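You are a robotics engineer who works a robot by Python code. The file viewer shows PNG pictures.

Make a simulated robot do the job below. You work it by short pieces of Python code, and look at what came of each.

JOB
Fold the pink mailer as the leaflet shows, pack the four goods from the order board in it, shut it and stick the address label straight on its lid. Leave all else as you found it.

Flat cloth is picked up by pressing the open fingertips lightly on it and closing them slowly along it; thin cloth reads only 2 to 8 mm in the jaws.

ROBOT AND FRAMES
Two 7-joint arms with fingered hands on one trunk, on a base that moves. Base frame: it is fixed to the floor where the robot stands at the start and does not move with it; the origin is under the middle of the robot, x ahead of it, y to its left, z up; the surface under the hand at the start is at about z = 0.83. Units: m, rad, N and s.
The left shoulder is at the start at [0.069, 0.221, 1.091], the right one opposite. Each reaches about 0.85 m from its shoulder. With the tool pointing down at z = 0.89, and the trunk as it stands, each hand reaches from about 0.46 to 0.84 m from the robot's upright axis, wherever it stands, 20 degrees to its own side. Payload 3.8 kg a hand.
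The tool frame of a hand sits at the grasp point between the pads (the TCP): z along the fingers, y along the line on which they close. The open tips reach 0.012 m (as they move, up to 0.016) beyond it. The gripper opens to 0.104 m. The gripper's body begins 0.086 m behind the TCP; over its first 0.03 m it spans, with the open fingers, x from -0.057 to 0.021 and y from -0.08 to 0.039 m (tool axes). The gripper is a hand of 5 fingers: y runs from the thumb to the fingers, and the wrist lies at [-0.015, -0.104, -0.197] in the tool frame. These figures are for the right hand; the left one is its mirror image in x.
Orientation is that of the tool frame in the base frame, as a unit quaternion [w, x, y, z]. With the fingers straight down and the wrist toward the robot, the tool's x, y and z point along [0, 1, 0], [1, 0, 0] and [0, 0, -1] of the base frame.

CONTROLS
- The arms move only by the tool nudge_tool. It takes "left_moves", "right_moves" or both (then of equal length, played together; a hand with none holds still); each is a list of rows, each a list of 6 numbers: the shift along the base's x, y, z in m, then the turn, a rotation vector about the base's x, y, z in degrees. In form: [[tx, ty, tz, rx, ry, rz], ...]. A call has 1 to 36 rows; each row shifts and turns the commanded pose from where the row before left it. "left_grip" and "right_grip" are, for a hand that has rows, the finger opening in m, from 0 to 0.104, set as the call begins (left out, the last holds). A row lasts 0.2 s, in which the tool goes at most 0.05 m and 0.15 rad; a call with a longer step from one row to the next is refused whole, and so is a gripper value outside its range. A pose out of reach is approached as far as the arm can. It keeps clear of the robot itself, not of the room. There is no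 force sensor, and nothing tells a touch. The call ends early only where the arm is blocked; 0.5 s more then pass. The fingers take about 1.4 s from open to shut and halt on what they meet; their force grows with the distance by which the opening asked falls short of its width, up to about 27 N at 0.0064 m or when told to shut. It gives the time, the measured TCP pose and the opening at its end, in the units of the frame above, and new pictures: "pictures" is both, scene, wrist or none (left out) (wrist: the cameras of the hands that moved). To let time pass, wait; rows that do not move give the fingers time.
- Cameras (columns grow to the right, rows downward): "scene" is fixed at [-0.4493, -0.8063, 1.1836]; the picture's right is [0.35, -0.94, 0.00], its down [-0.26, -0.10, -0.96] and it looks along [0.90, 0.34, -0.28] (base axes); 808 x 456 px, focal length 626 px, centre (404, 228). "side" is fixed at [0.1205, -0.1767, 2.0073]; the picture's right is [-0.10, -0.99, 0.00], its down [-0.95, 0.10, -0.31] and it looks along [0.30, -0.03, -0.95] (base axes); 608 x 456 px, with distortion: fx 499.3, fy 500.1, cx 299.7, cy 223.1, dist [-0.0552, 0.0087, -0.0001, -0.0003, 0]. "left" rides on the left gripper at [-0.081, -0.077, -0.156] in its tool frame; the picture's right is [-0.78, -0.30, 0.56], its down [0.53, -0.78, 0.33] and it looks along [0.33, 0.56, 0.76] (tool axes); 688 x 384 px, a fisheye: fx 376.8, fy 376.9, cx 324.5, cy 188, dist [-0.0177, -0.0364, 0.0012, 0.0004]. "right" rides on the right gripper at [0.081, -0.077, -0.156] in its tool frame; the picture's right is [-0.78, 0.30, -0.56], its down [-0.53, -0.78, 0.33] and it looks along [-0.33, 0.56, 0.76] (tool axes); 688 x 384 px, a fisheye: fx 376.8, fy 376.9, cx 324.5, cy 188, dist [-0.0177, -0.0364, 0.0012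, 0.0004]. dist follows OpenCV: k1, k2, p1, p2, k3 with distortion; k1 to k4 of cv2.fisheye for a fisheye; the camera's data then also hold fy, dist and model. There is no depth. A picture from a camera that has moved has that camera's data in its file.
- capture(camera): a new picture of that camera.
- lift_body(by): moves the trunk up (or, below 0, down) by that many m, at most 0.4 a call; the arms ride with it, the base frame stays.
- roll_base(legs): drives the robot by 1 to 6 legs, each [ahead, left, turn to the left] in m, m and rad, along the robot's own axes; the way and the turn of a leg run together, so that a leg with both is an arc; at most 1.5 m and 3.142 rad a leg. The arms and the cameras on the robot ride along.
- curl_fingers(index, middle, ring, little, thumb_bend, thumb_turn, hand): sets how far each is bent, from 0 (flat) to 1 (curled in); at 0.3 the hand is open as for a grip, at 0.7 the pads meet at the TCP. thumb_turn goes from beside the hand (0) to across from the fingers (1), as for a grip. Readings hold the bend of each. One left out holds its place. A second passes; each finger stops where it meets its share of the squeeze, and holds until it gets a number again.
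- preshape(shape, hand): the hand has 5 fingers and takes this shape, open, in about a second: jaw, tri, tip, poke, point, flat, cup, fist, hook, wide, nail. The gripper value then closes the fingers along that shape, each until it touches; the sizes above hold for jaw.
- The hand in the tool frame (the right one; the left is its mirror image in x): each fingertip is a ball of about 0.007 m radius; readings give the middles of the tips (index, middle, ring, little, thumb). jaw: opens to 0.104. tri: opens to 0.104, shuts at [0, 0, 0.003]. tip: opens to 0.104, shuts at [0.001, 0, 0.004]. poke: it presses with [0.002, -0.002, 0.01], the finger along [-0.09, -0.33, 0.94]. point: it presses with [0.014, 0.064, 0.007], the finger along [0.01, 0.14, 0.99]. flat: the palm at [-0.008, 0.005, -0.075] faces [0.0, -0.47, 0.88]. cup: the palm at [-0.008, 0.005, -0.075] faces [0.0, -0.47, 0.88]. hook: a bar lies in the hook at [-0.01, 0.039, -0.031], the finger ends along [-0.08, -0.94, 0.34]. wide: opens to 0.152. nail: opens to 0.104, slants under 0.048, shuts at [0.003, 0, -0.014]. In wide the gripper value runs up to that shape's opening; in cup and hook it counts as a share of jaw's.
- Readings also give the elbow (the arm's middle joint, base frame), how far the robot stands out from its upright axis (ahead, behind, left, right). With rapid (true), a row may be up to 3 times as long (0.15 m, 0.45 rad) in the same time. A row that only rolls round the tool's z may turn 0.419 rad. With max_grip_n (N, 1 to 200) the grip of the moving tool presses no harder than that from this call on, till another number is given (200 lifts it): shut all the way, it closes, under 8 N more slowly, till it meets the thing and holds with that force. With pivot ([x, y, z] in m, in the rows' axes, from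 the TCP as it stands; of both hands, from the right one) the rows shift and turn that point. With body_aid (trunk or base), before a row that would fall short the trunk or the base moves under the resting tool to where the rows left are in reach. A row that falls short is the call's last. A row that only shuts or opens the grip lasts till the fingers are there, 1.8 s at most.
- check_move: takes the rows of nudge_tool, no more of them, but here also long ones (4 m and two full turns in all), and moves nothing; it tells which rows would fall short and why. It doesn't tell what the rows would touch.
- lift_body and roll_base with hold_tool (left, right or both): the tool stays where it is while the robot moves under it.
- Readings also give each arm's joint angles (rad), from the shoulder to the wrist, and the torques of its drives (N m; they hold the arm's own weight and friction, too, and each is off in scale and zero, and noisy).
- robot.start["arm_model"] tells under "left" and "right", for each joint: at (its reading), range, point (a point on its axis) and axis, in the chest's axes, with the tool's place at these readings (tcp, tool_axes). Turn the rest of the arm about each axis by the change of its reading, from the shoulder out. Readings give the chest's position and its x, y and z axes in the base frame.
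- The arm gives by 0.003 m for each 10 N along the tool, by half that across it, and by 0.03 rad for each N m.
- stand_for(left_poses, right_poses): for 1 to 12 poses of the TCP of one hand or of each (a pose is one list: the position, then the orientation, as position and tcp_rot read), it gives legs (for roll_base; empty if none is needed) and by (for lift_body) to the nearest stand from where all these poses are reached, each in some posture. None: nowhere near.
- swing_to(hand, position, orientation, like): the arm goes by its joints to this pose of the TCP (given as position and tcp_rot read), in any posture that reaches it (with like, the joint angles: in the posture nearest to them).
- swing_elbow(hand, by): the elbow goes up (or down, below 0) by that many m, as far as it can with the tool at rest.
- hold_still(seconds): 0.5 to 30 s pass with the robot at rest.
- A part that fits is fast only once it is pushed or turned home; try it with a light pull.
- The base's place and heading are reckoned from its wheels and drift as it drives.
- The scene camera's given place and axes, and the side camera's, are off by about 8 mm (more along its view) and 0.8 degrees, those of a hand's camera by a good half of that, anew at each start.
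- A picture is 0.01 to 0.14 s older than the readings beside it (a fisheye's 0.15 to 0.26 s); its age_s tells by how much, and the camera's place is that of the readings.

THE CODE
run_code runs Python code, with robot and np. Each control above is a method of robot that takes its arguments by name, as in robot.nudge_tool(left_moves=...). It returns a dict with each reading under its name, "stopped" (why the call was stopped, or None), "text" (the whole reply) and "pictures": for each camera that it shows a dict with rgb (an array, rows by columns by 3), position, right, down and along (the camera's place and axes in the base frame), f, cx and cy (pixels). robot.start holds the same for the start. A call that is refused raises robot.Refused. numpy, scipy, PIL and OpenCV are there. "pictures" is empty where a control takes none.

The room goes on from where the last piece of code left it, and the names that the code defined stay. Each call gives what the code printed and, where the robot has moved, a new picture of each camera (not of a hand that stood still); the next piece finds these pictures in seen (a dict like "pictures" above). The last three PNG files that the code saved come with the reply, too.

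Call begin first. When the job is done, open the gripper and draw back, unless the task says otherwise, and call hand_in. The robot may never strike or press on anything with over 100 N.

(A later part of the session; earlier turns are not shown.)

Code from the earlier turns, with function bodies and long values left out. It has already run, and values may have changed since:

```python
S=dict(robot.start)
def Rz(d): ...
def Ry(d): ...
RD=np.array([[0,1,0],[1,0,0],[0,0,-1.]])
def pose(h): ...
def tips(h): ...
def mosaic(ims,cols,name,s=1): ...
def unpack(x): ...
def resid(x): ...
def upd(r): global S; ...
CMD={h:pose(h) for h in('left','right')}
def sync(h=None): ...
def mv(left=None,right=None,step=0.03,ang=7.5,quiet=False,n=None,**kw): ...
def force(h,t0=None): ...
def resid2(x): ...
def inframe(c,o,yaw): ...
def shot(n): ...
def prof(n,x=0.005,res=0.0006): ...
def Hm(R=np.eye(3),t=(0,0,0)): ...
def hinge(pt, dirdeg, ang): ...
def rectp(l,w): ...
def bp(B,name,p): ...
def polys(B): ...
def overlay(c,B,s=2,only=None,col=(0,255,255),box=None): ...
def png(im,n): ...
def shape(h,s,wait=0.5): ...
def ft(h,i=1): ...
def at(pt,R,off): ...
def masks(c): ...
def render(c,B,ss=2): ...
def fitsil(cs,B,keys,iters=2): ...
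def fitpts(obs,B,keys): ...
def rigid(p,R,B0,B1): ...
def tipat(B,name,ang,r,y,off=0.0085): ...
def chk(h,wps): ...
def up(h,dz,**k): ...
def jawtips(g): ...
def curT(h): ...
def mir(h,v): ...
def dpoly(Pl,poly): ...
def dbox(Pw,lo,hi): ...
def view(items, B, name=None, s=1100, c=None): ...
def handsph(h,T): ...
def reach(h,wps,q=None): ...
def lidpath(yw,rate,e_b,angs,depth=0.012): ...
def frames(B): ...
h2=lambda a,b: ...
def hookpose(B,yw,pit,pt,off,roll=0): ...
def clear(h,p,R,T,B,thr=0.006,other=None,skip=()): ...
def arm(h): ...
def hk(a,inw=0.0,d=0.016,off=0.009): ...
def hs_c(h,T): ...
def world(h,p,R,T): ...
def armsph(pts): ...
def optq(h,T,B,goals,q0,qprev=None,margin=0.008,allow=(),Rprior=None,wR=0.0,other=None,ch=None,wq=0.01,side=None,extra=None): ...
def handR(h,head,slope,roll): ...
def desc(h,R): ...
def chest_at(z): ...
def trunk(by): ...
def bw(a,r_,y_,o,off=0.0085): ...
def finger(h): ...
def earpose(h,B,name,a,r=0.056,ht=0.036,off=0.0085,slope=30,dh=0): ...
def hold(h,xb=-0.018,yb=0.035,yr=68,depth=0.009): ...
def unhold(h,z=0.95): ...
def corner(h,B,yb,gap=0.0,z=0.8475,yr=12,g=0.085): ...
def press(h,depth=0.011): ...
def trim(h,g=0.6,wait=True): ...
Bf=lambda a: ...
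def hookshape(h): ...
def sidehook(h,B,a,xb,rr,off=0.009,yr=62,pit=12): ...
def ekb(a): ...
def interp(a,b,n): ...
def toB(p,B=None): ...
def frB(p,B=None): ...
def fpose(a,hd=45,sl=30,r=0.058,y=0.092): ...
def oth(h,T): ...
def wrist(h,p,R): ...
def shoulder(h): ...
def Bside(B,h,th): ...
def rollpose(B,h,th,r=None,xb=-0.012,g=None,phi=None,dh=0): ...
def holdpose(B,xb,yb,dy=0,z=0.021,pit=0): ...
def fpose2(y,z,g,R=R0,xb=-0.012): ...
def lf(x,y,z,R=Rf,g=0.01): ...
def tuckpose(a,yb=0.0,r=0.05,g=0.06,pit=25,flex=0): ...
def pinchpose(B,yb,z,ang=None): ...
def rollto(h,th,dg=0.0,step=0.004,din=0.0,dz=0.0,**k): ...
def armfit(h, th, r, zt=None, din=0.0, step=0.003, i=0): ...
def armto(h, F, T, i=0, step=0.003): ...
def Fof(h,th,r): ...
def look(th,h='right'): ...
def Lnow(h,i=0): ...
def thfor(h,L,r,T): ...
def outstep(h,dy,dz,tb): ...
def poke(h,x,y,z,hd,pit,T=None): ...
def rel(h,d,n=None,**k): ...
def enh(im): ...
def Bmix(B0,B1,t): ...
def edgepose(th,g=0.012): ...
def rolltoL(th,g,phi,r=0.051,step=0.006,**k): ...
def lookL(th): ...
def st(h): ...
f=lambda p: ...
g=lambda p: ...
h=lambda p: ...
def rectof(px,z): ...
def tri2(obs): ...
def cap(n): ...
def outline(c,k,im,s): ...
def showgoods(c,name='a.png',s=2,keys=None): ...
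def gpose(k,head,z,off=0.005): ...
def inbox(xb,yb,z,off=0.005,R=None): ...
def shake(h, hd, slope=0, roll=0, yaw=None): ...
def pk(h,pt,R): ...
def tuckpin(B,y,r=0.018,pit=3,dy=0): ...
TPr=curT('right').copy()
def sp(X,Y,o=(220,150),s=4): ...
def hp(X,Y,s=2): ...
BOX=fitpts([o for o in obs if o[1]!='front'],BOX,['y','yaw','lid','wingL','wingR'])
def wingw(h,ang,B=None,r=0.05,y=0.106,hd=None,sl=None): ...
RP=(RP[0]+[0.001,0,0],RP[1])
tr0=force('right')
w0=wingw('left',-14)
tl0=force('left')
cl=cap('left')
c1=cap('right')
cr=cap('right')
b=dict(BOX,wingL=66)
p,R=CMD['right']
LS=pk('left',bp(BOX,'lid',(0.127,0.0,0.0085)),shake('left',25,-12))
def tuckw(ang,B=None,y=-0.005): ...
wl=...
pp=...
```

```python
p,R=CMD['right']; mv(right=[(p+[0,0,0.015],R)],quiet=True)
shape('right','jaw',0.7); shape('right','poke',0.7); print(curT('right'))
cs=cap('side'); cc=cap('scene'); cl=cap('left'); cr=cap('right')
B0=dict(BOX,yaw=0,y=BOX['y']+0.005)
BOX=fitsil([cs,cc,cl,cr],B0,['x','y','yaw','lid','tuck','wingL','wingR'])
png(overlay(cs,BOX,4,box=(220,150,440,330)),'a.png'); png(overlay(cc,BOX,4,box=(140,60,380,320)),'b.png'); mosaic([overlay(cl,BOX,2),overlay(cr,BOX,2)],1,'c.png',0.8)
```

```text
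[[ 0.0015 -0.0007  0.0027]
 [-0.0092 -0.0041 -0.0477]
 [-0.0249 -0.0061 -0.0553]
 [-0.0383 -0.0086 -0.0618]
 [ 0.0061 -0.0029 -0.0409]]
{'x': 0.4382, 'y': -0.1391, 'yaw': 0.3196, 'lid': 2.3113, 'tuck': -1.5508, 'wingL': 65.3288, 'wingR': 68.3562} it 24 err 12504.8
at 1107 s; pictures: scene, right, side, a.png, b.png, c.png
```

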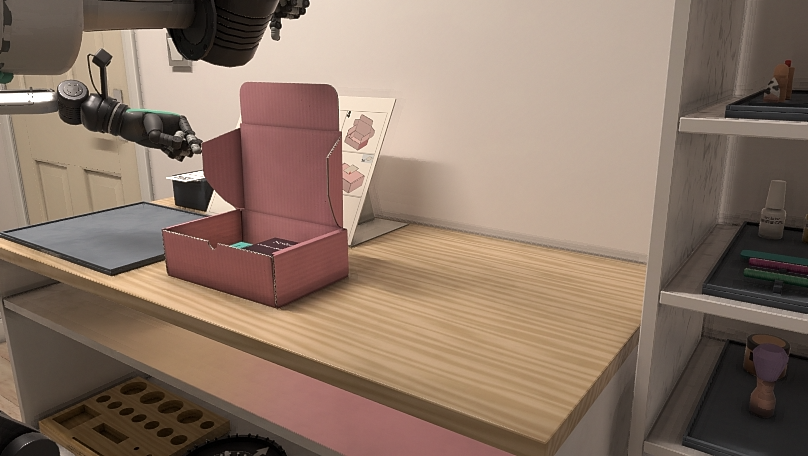

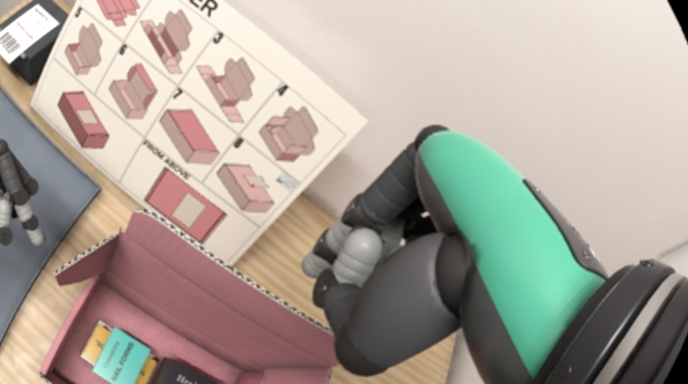

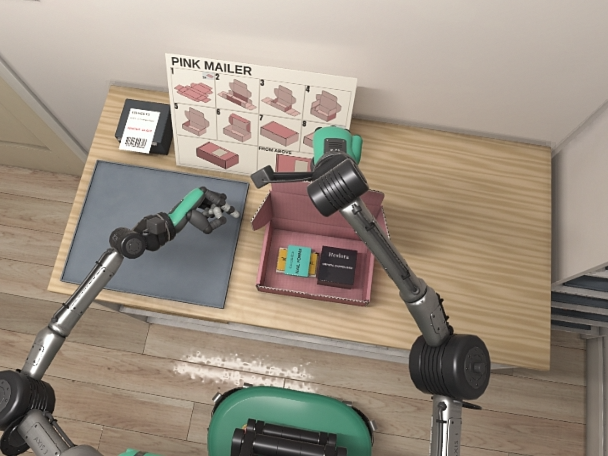

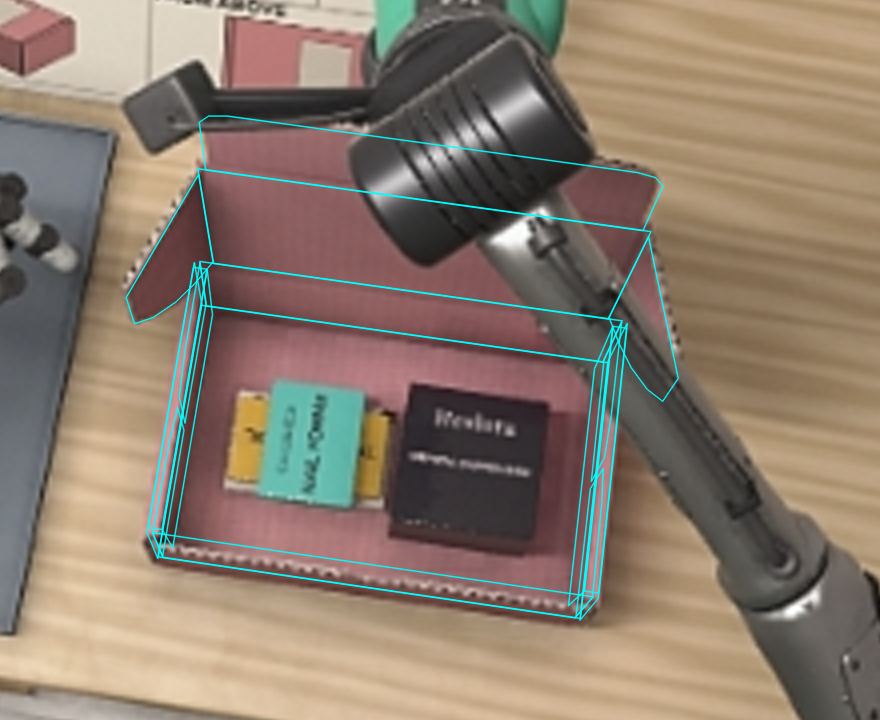

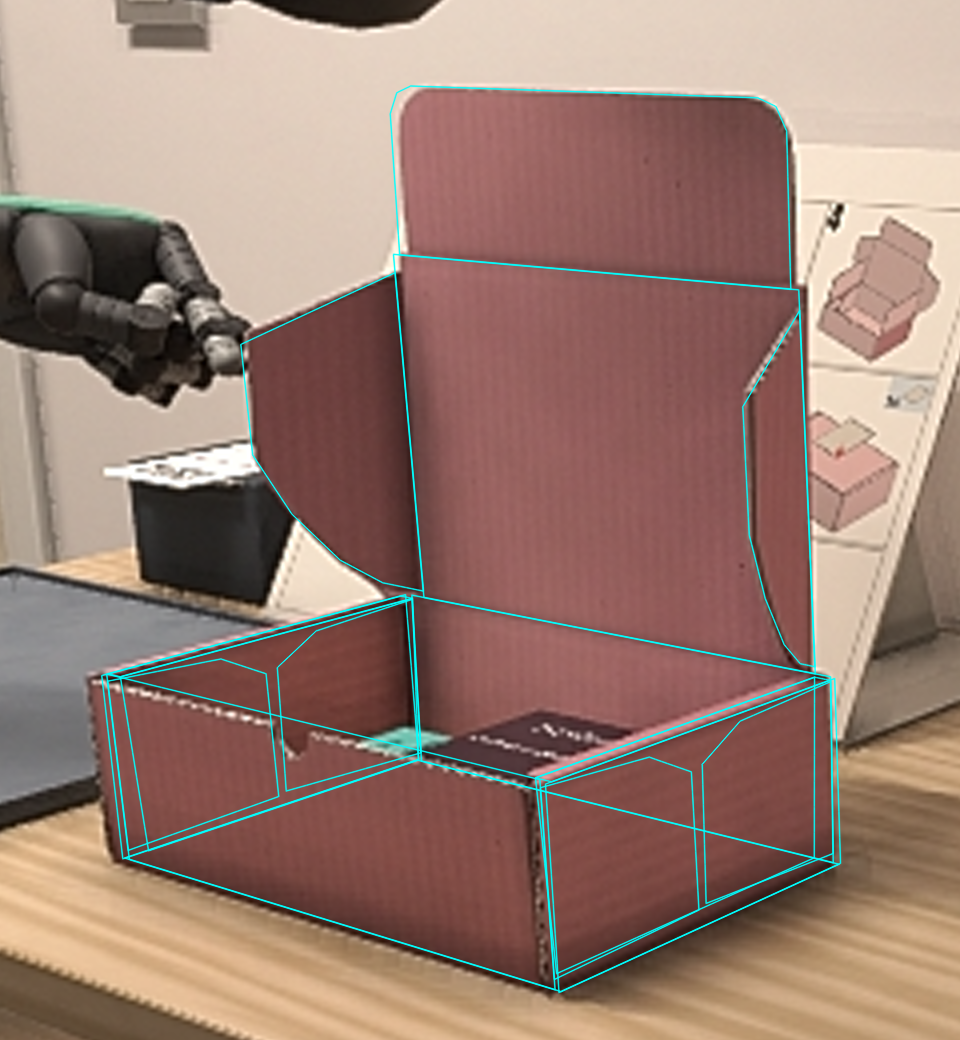

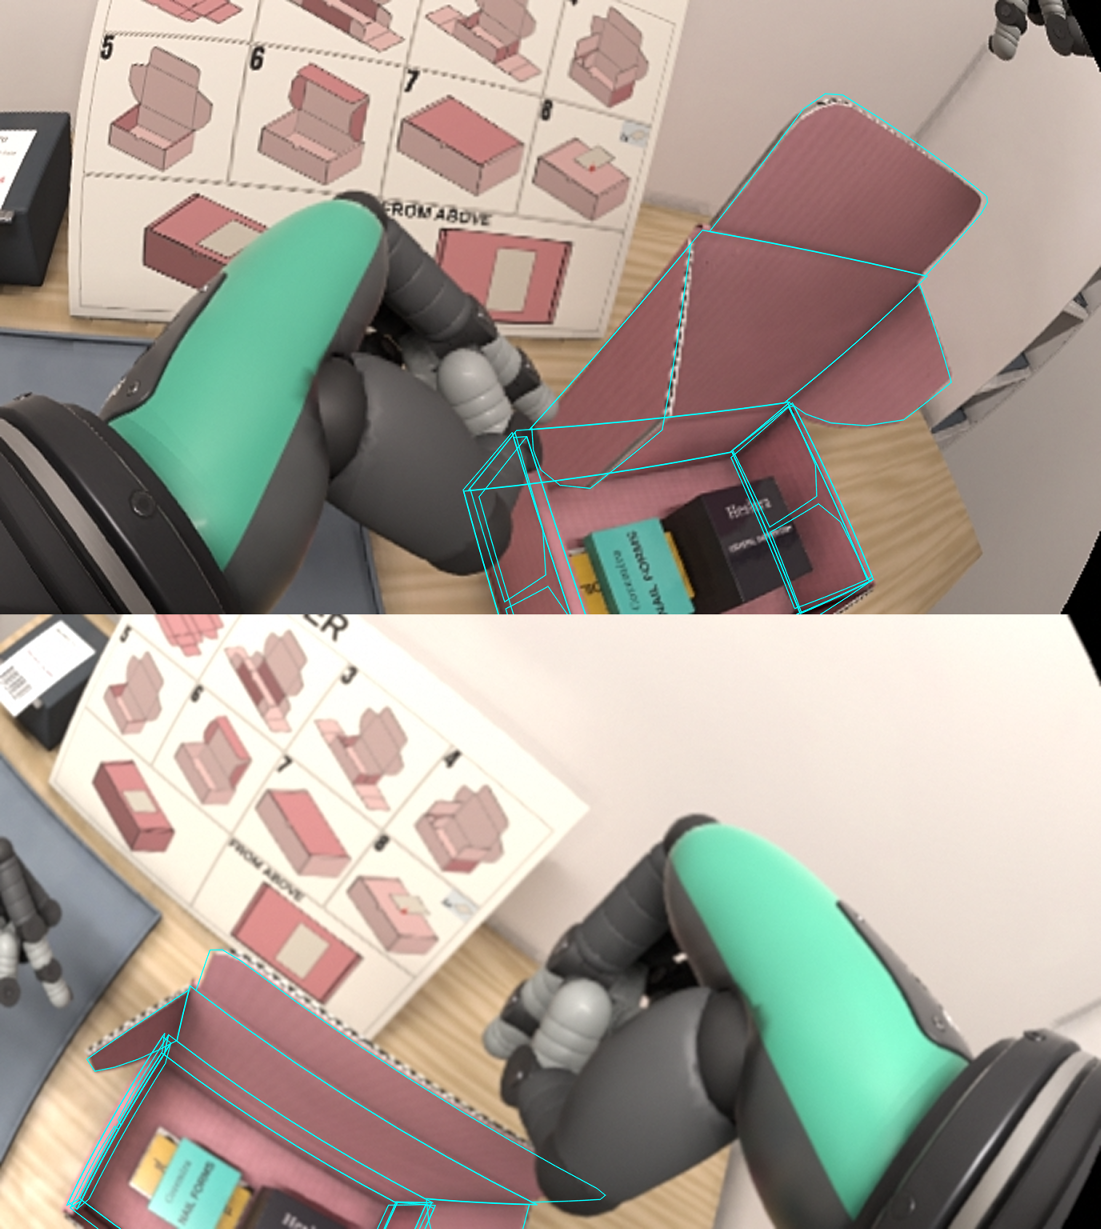

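```python
BOX['lid']=1.5; BOX['tuck']=0
LS=pk('left',bp(BOX,'lid',(0.127,0.0,0.0085)),shake('left',25,-12))
ex=Rz(BOX['yaw'])[:,0]
wl=[(frB([-0.08,0.19,0.20]),shake('left',60,15)),(frB([-0.06,0.05,0.21]),shake('left',35,0)),(LS[0]-ex*0.04,LS[1]),(LS[0]-ex*0.006,LS[1])]
mv(left=wl,step=0.02,ang=6); trim('left',0.6)
w=tuckw(-16,y=-0.015)
mv(right=[(w[0]+[0,0,0.06],w[1]),w],step=0.015); trim('right',0.6)
mv(left=[LS],step=0.004); 
cr=cap('right'); cl=cap('left'); cc=cap('scene')
mosaic([overlay(cl,BOX,2),overlay(cr,BOX,2)],1,'c.png',0.8)
```

```text
left [ 0.5036 -0.138   1.0358] err mm [1.7 0.2 1.6] ang 0.16 gap 0.0
right [ 0.5449 -0.1557  1.1207] err mm [1.1 0.3 0.6] ang 0.08 gap 0.0
left [ 0.5082 -0.1382  1.0342] err mm [ 0.3 -0.  -0. ] ang 0.07 gap 0.0
at 1118 s; pictures: scene, right, left, side, c.png
```

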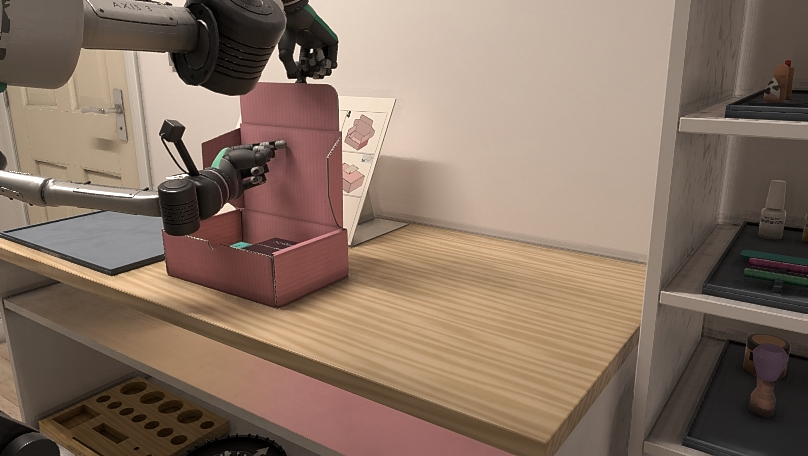

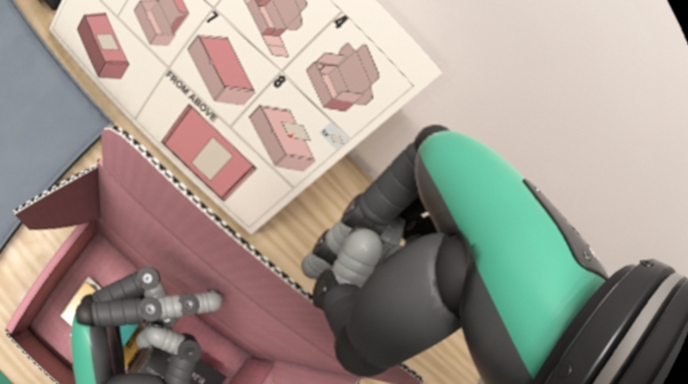

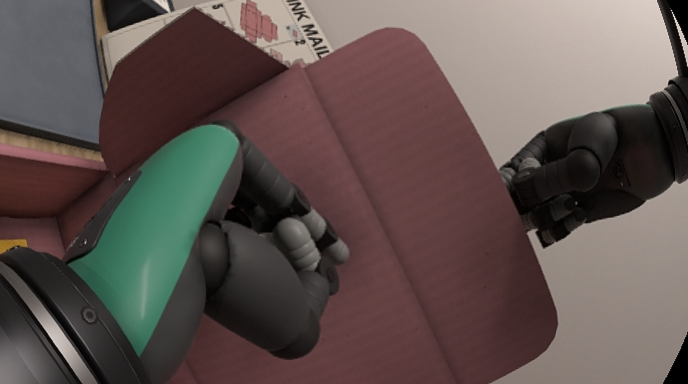

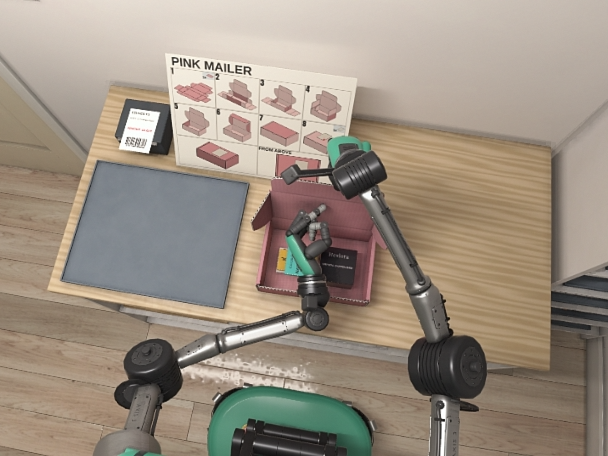

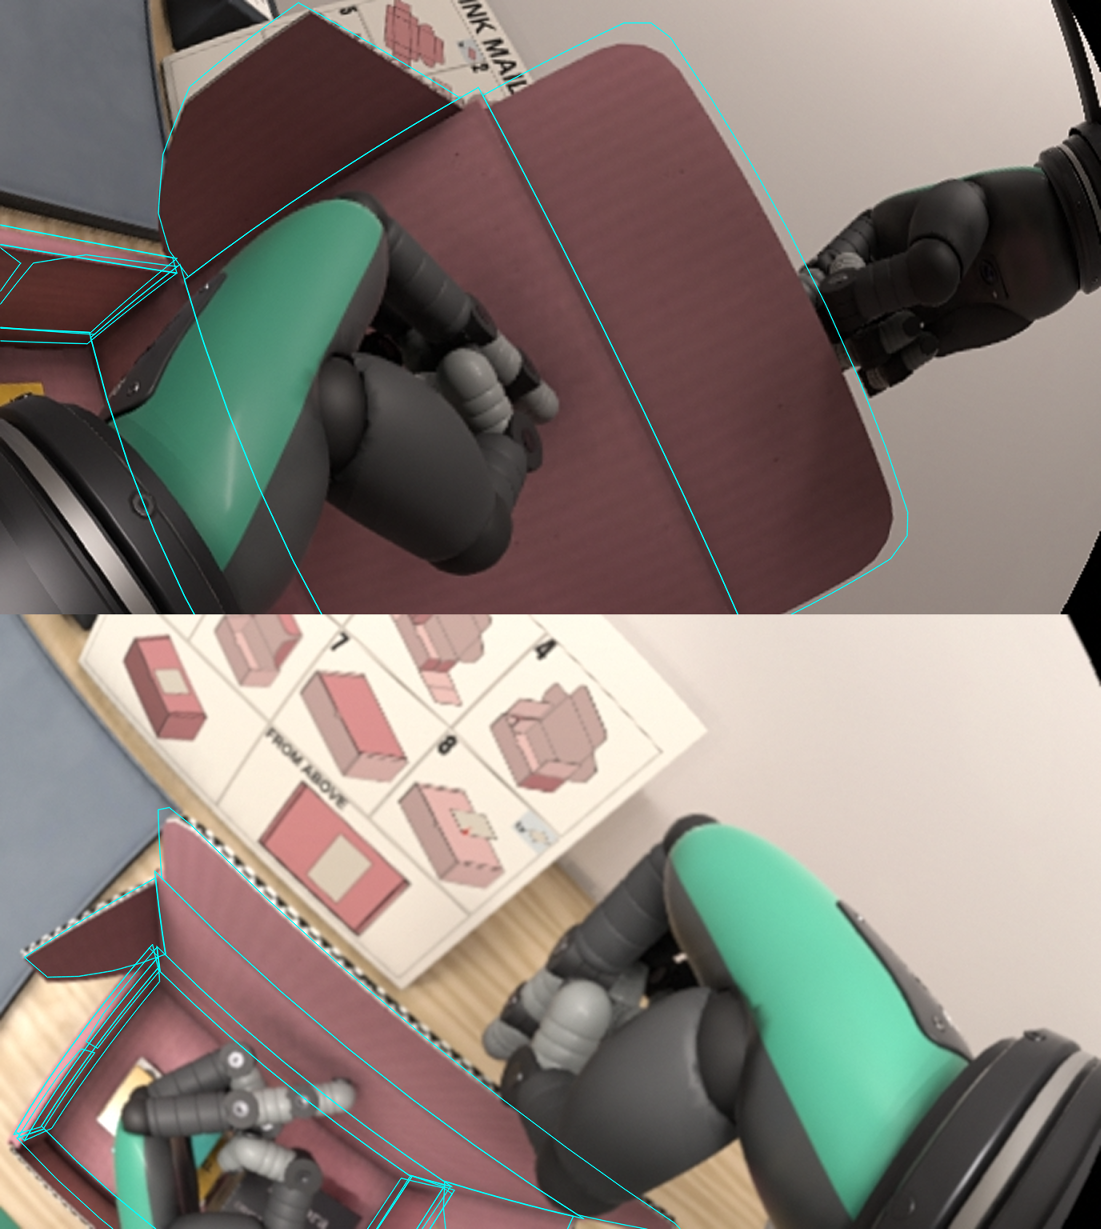

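```python
angs=(0,10,20,30,40,45)
dzs=(0,0,-0.0007,-0.0014,-0.002,-0.002)
mv(right=[tuckw(a,y=-0.015) for a in angs],left=[(LS[0]+[0,0,d],LS[1]) for d in dzs],step=0.005,ang=3)
cr=cap('right'); cl=cap('left'); cc=cap('scene'); b=dict(BOX,tuck=45)
mosaic([overlay(cl,b,2),overlay(cr,b,2)],1,'c.png',0.8); png(overlay(cc,b,4,box=(140,60,380,320)),'b.png')
```

```text
left [ 0.5035 -0.1388  1.0316] err mm [-4.4 -0.6 -0.6] ang 0.35 gap 0.0
right [ 0.4882 -0.1561  1.1153] err mm [1.4 0.3 2.9] ang 0.2 gap 0.0
at 1121 s; pictures: scene, right, left, side, c.png, b.png
```

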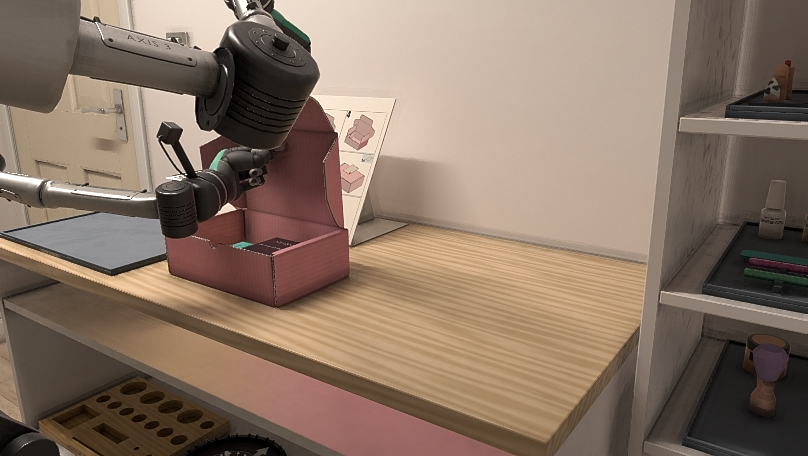

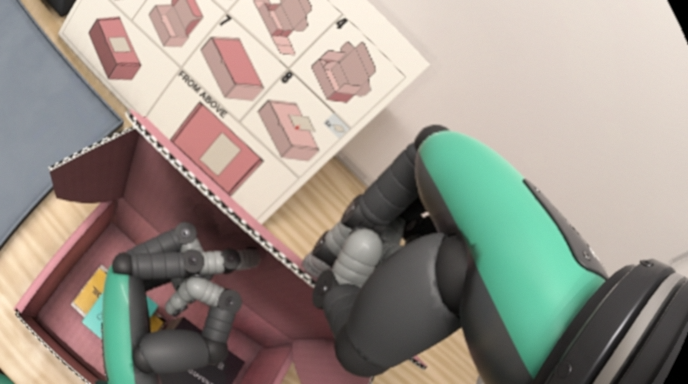

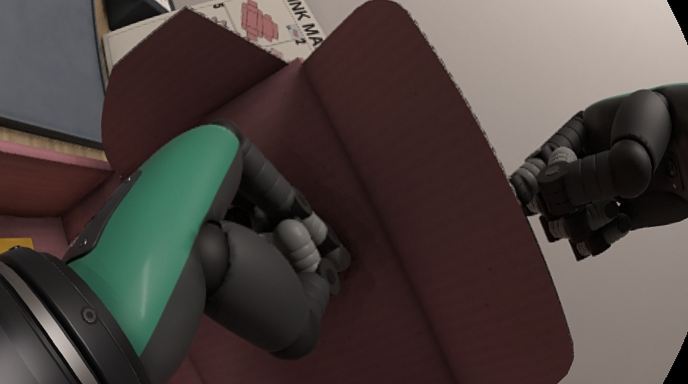

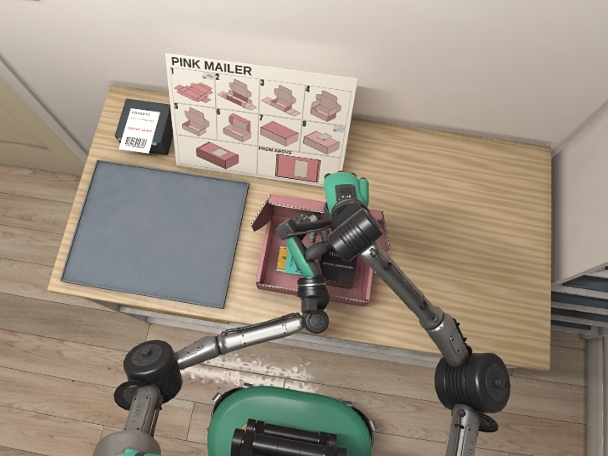

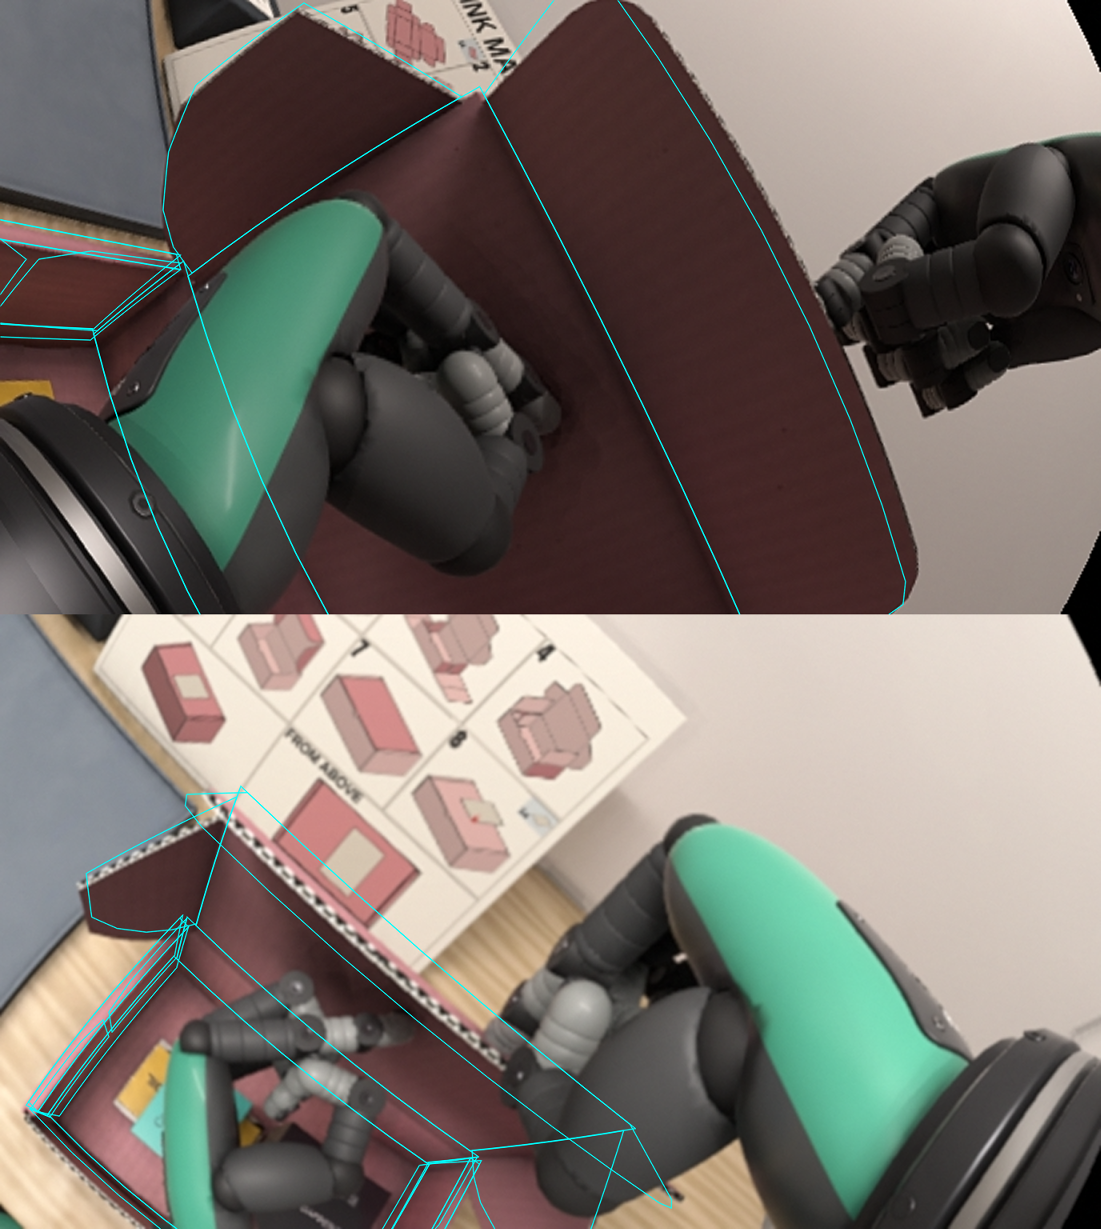

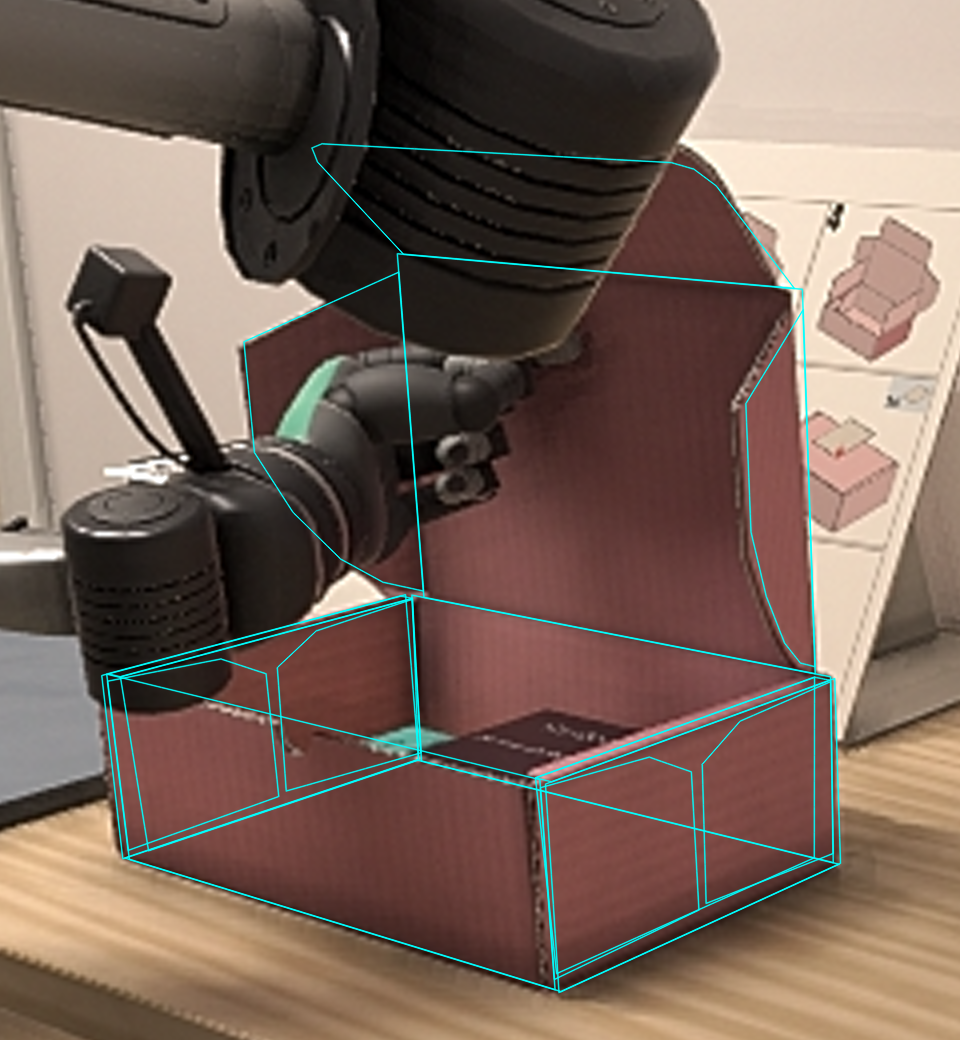

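```python
Bt=dict(BOX,lid=4.2)
def tuckw(ang,B=None,y=-0.005):
    B=B or BOX; r=np.interp(ang,[-20,0,100],[0.057,0.057,0.054])
    return pk('right',tipat(B,'tuck',ang,r,y),Rz(B['yaw']+10)@Ry(np.interp(ang,[0,60],[6,-5]))@RD)
mv(right=[tuckw(a,Bt,y=-0.015) for a in (45,55,65,75)],step=0.005,ang=3)
cr=cap('right'); cl=cap('left'); cc=cap('scene'); b=dict(Bt,tuck=72)
mosaic([overlay(cl,b,2),overlay(cr,b,2)],1,'c.png',0.8); png(overlay(cc,b,4,box=(140,60,380,320)),'b.png'); print(pose('left')[0])
```

```text
right [ 0.4587 -0.1565  1.0894] err mm [-1.7  0.1  2. ] ang 0.21 gap 0.0
[ 0.5052 -0.1404  1.0306]
at 1123 s; pictures: scene, right, side, c.png, b.png
```

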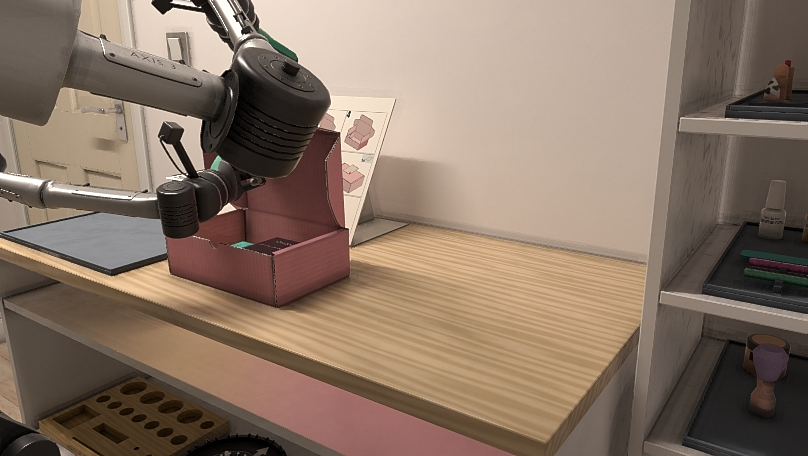

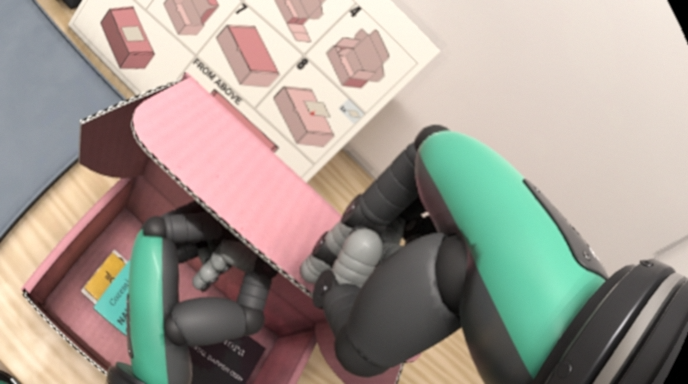

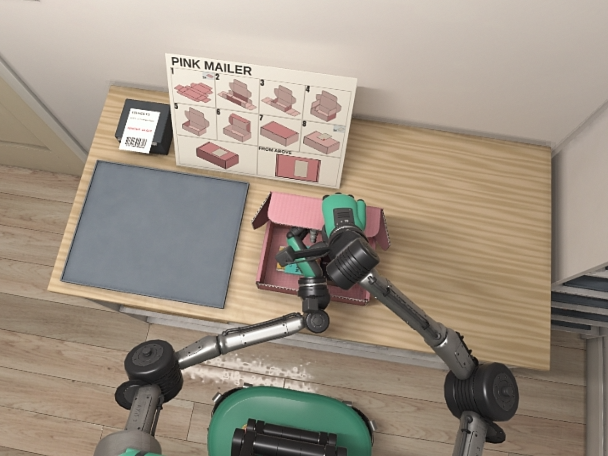

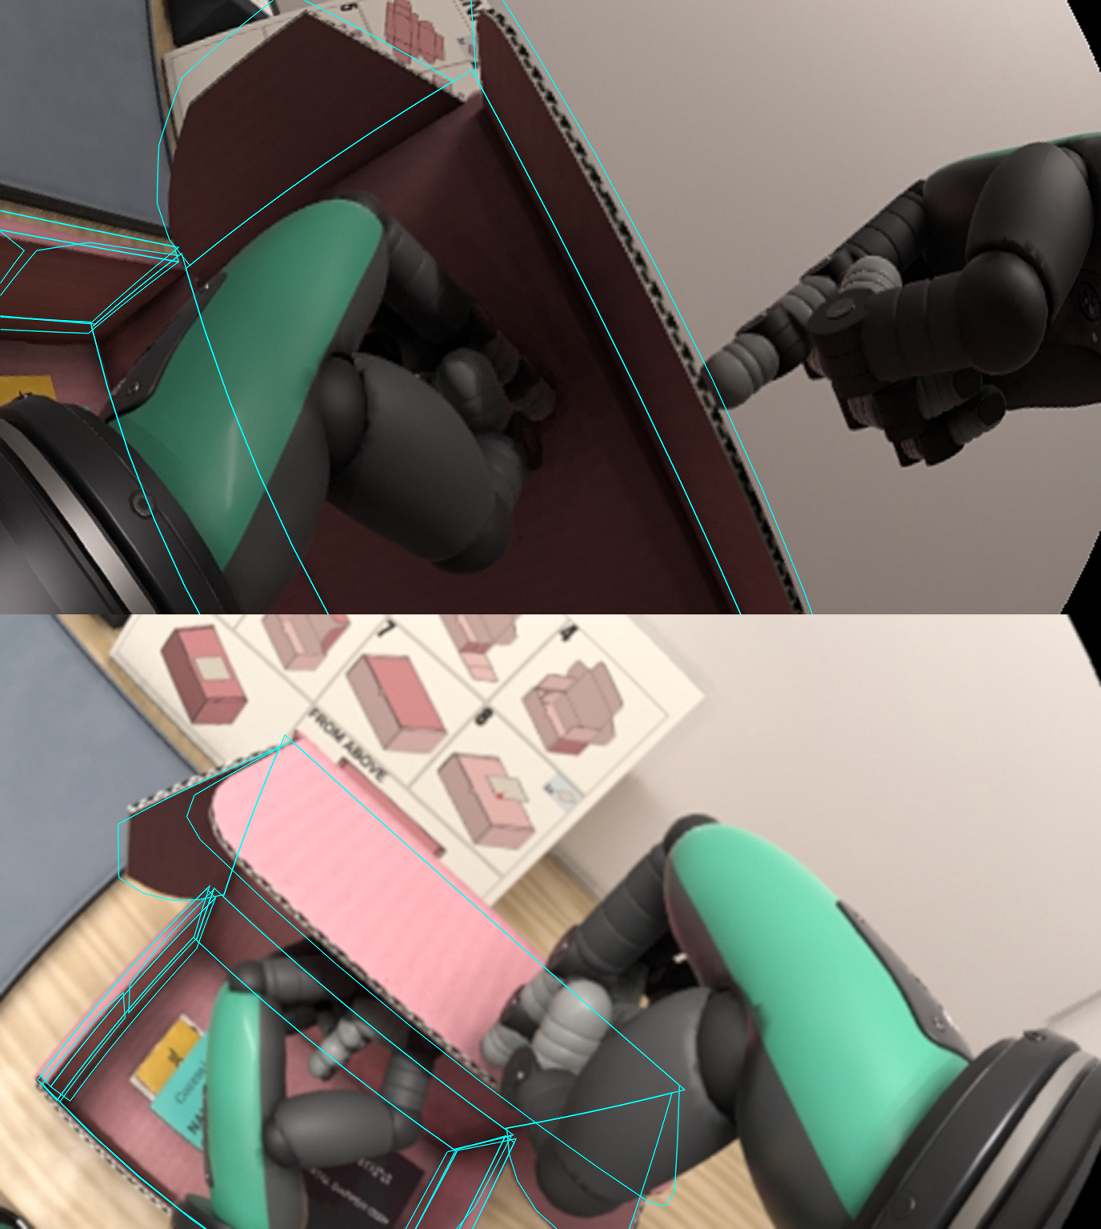

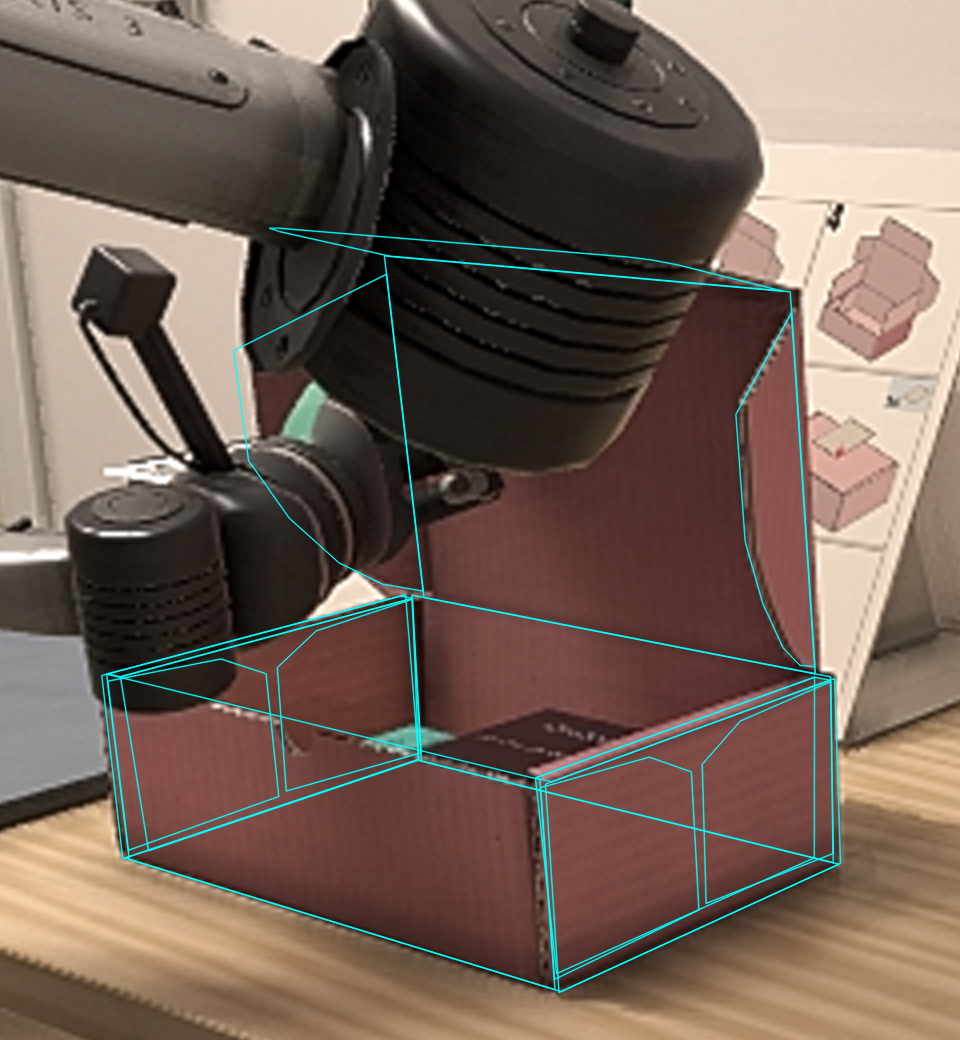

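```python
Bt=dict(BOX,lid=3.0,x=BOX['x']+0.0025)
mv(right=[tuckw(a,Bt,y=-0.015) for a in (84,92,98)],step=0.004,ang=3)
cl=cap('left'); b=dict(Bt,tuck=96); a1=overlay(cl,b,2)
mv(right=[tuckw(a,Bt,y=-0.015) for a in (85,70,55,45)],step=0.008,ang=3,quiet=True)
up('right',0.03)
cr=cap('right'); cl=cap('left'); cc=cap('scene'); b=dict(Bt,tuck=60)
mosaic([a1,overlay(cl,b,2)],1,'c.png',0.8); png(overlay(cr,b,2),'b.png'); print(pose('left')[0])
```

```text
right [ 0.4614 -0.1553  1.0707] err mm [-1.7  1.3  3.6] ang 0.28 gap 0.0
[ 0.5059 -0.1384  1.0327]
at 1128 s; pictures: scene, right, side, c.png, b.png
```

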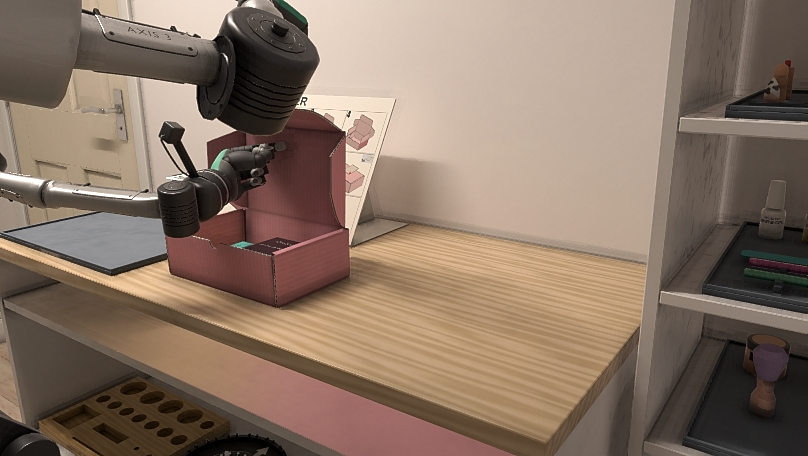

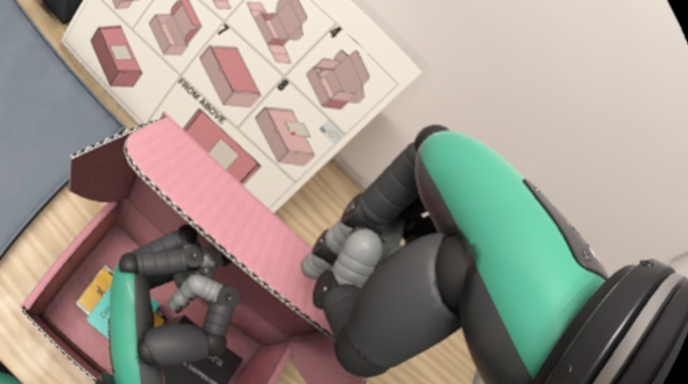

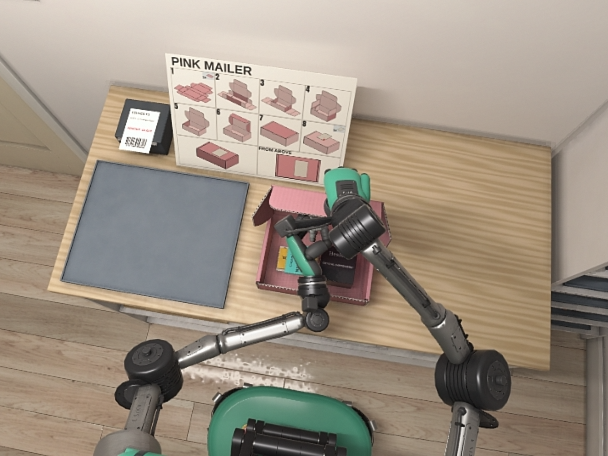

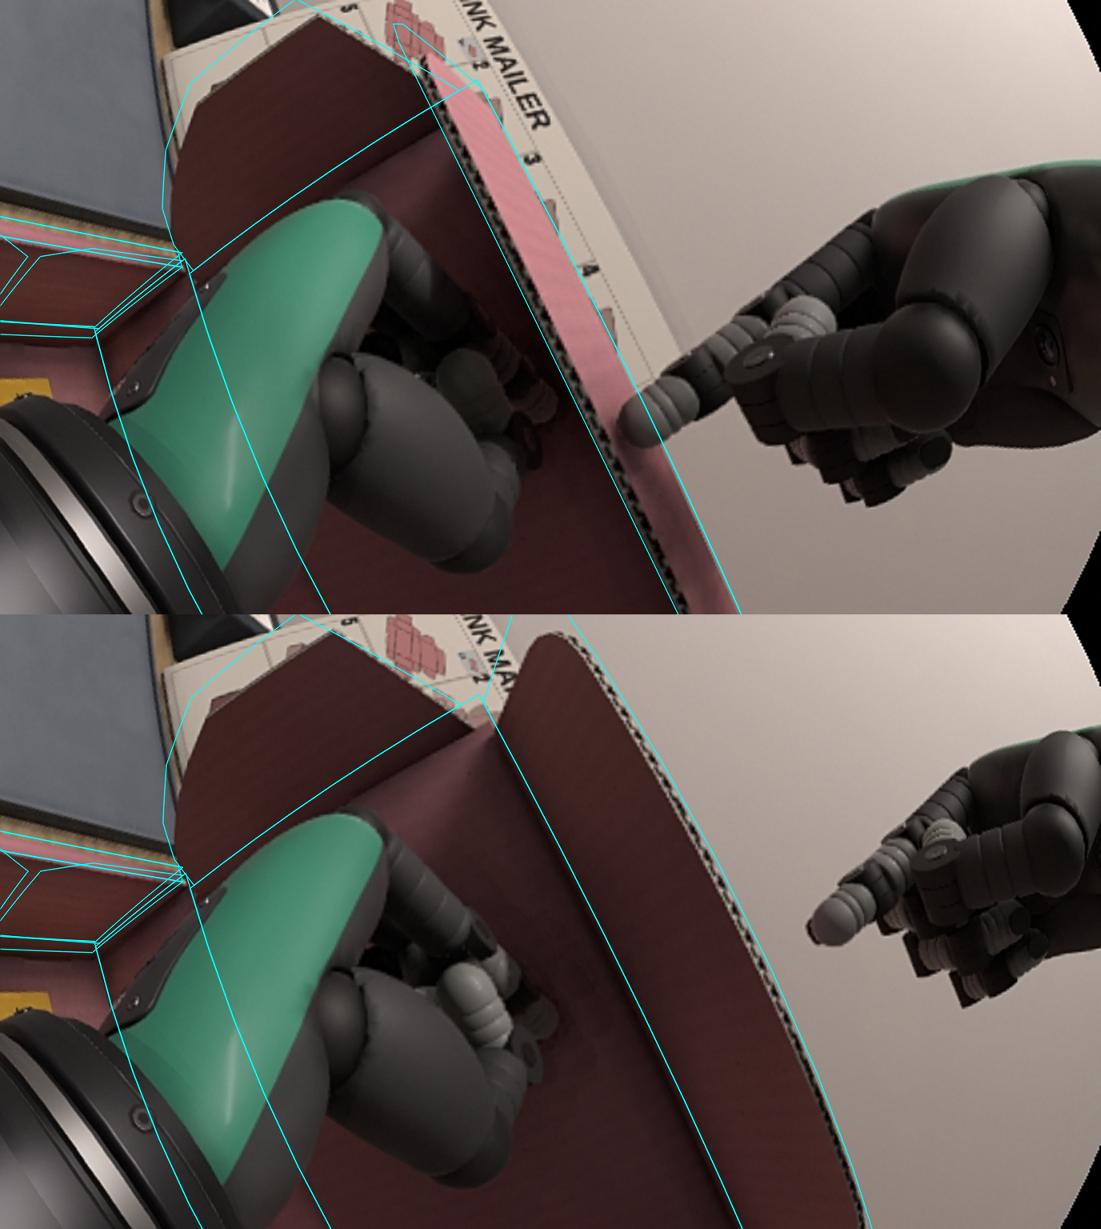

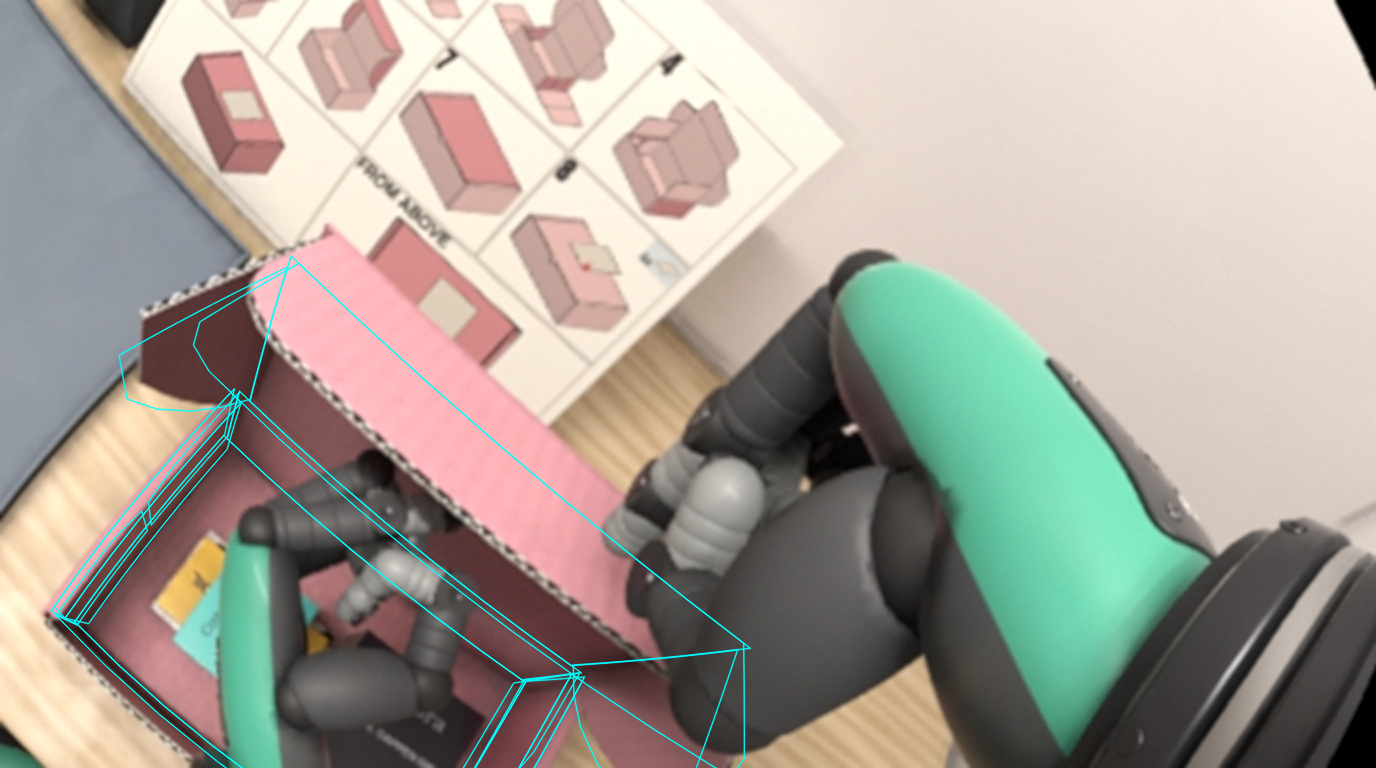

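```python
BOX.update(x=Bt['x'],lid=-1.0,tuck=63)
wl=[(LS[0]-ex*0.05-[0,0,0.005],LS[1]),(frB([-0.07,0.05,0.20]),shake('left',35,0)),(frB([-0.08,0.19,0.20]),shake('left',60,15)),(frB([0.02,0.20,0.19]),shake('left',80,25))]
p,R=CMD['right']
wr=[(p+[0,0,0.01],R),(np.array([0.45,-0.28,1.15]),R),(np.array([0.44,-0.37,1.08]),shake('right',45,45)),(frB([0.02,-0.20,0.19]),shake('right',72,15))]
for h_,ws in (('left',wl),('right',wr)):
    pp=CMD[h_]; chk(h_,ws)
    for w in ws:
        for q in interp(pp,w,4):
            d=clear(h_,*q,TPr,BOX,thr=0.012)
            if d: print(h_,q[0],d)
        pp=w
mv(left=wl,right=wr,step=0.025,ang=6); trim('left',0.6); trim('right',0.6,False)
cs=cap('side'); cc=cap('scene'); cl=cap('left'); cr=cap('right')
BOX=fitsil([cs,cc,cl,cr],BOX,['x','y','yaw','lid','tuck','wingL','wingR'])
png(overlay(cs,BOX,4,box=(220,150,440,330)),'a.png'); mosaic([overlay(cl,BOX,2),overlay(cr,BOX,2)],1,'c.png',0.8)
```

```text
['every row is in reach']
['every row is in reach']
left [0.46   0.0595 1.0195] err mm [ 0.4 -1.5 -0.5] ang 0.47 gap 0.0
right [ 0.4611 -0.338   1.0198] err mm [-0.7  1.  -0.2] ang 0.35 gap 0.0
{'x': 0.4432, 'y': -0.1407, 'yaw': -0.4255, 'lid': -0.8509, 'tuck': 63.9218, 'wingL': 65.1376, 'wingR': 72.3989} it 24 err 9317.1
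at 1135 s; pictures: scene, right, left, side, a.png, c.png
```

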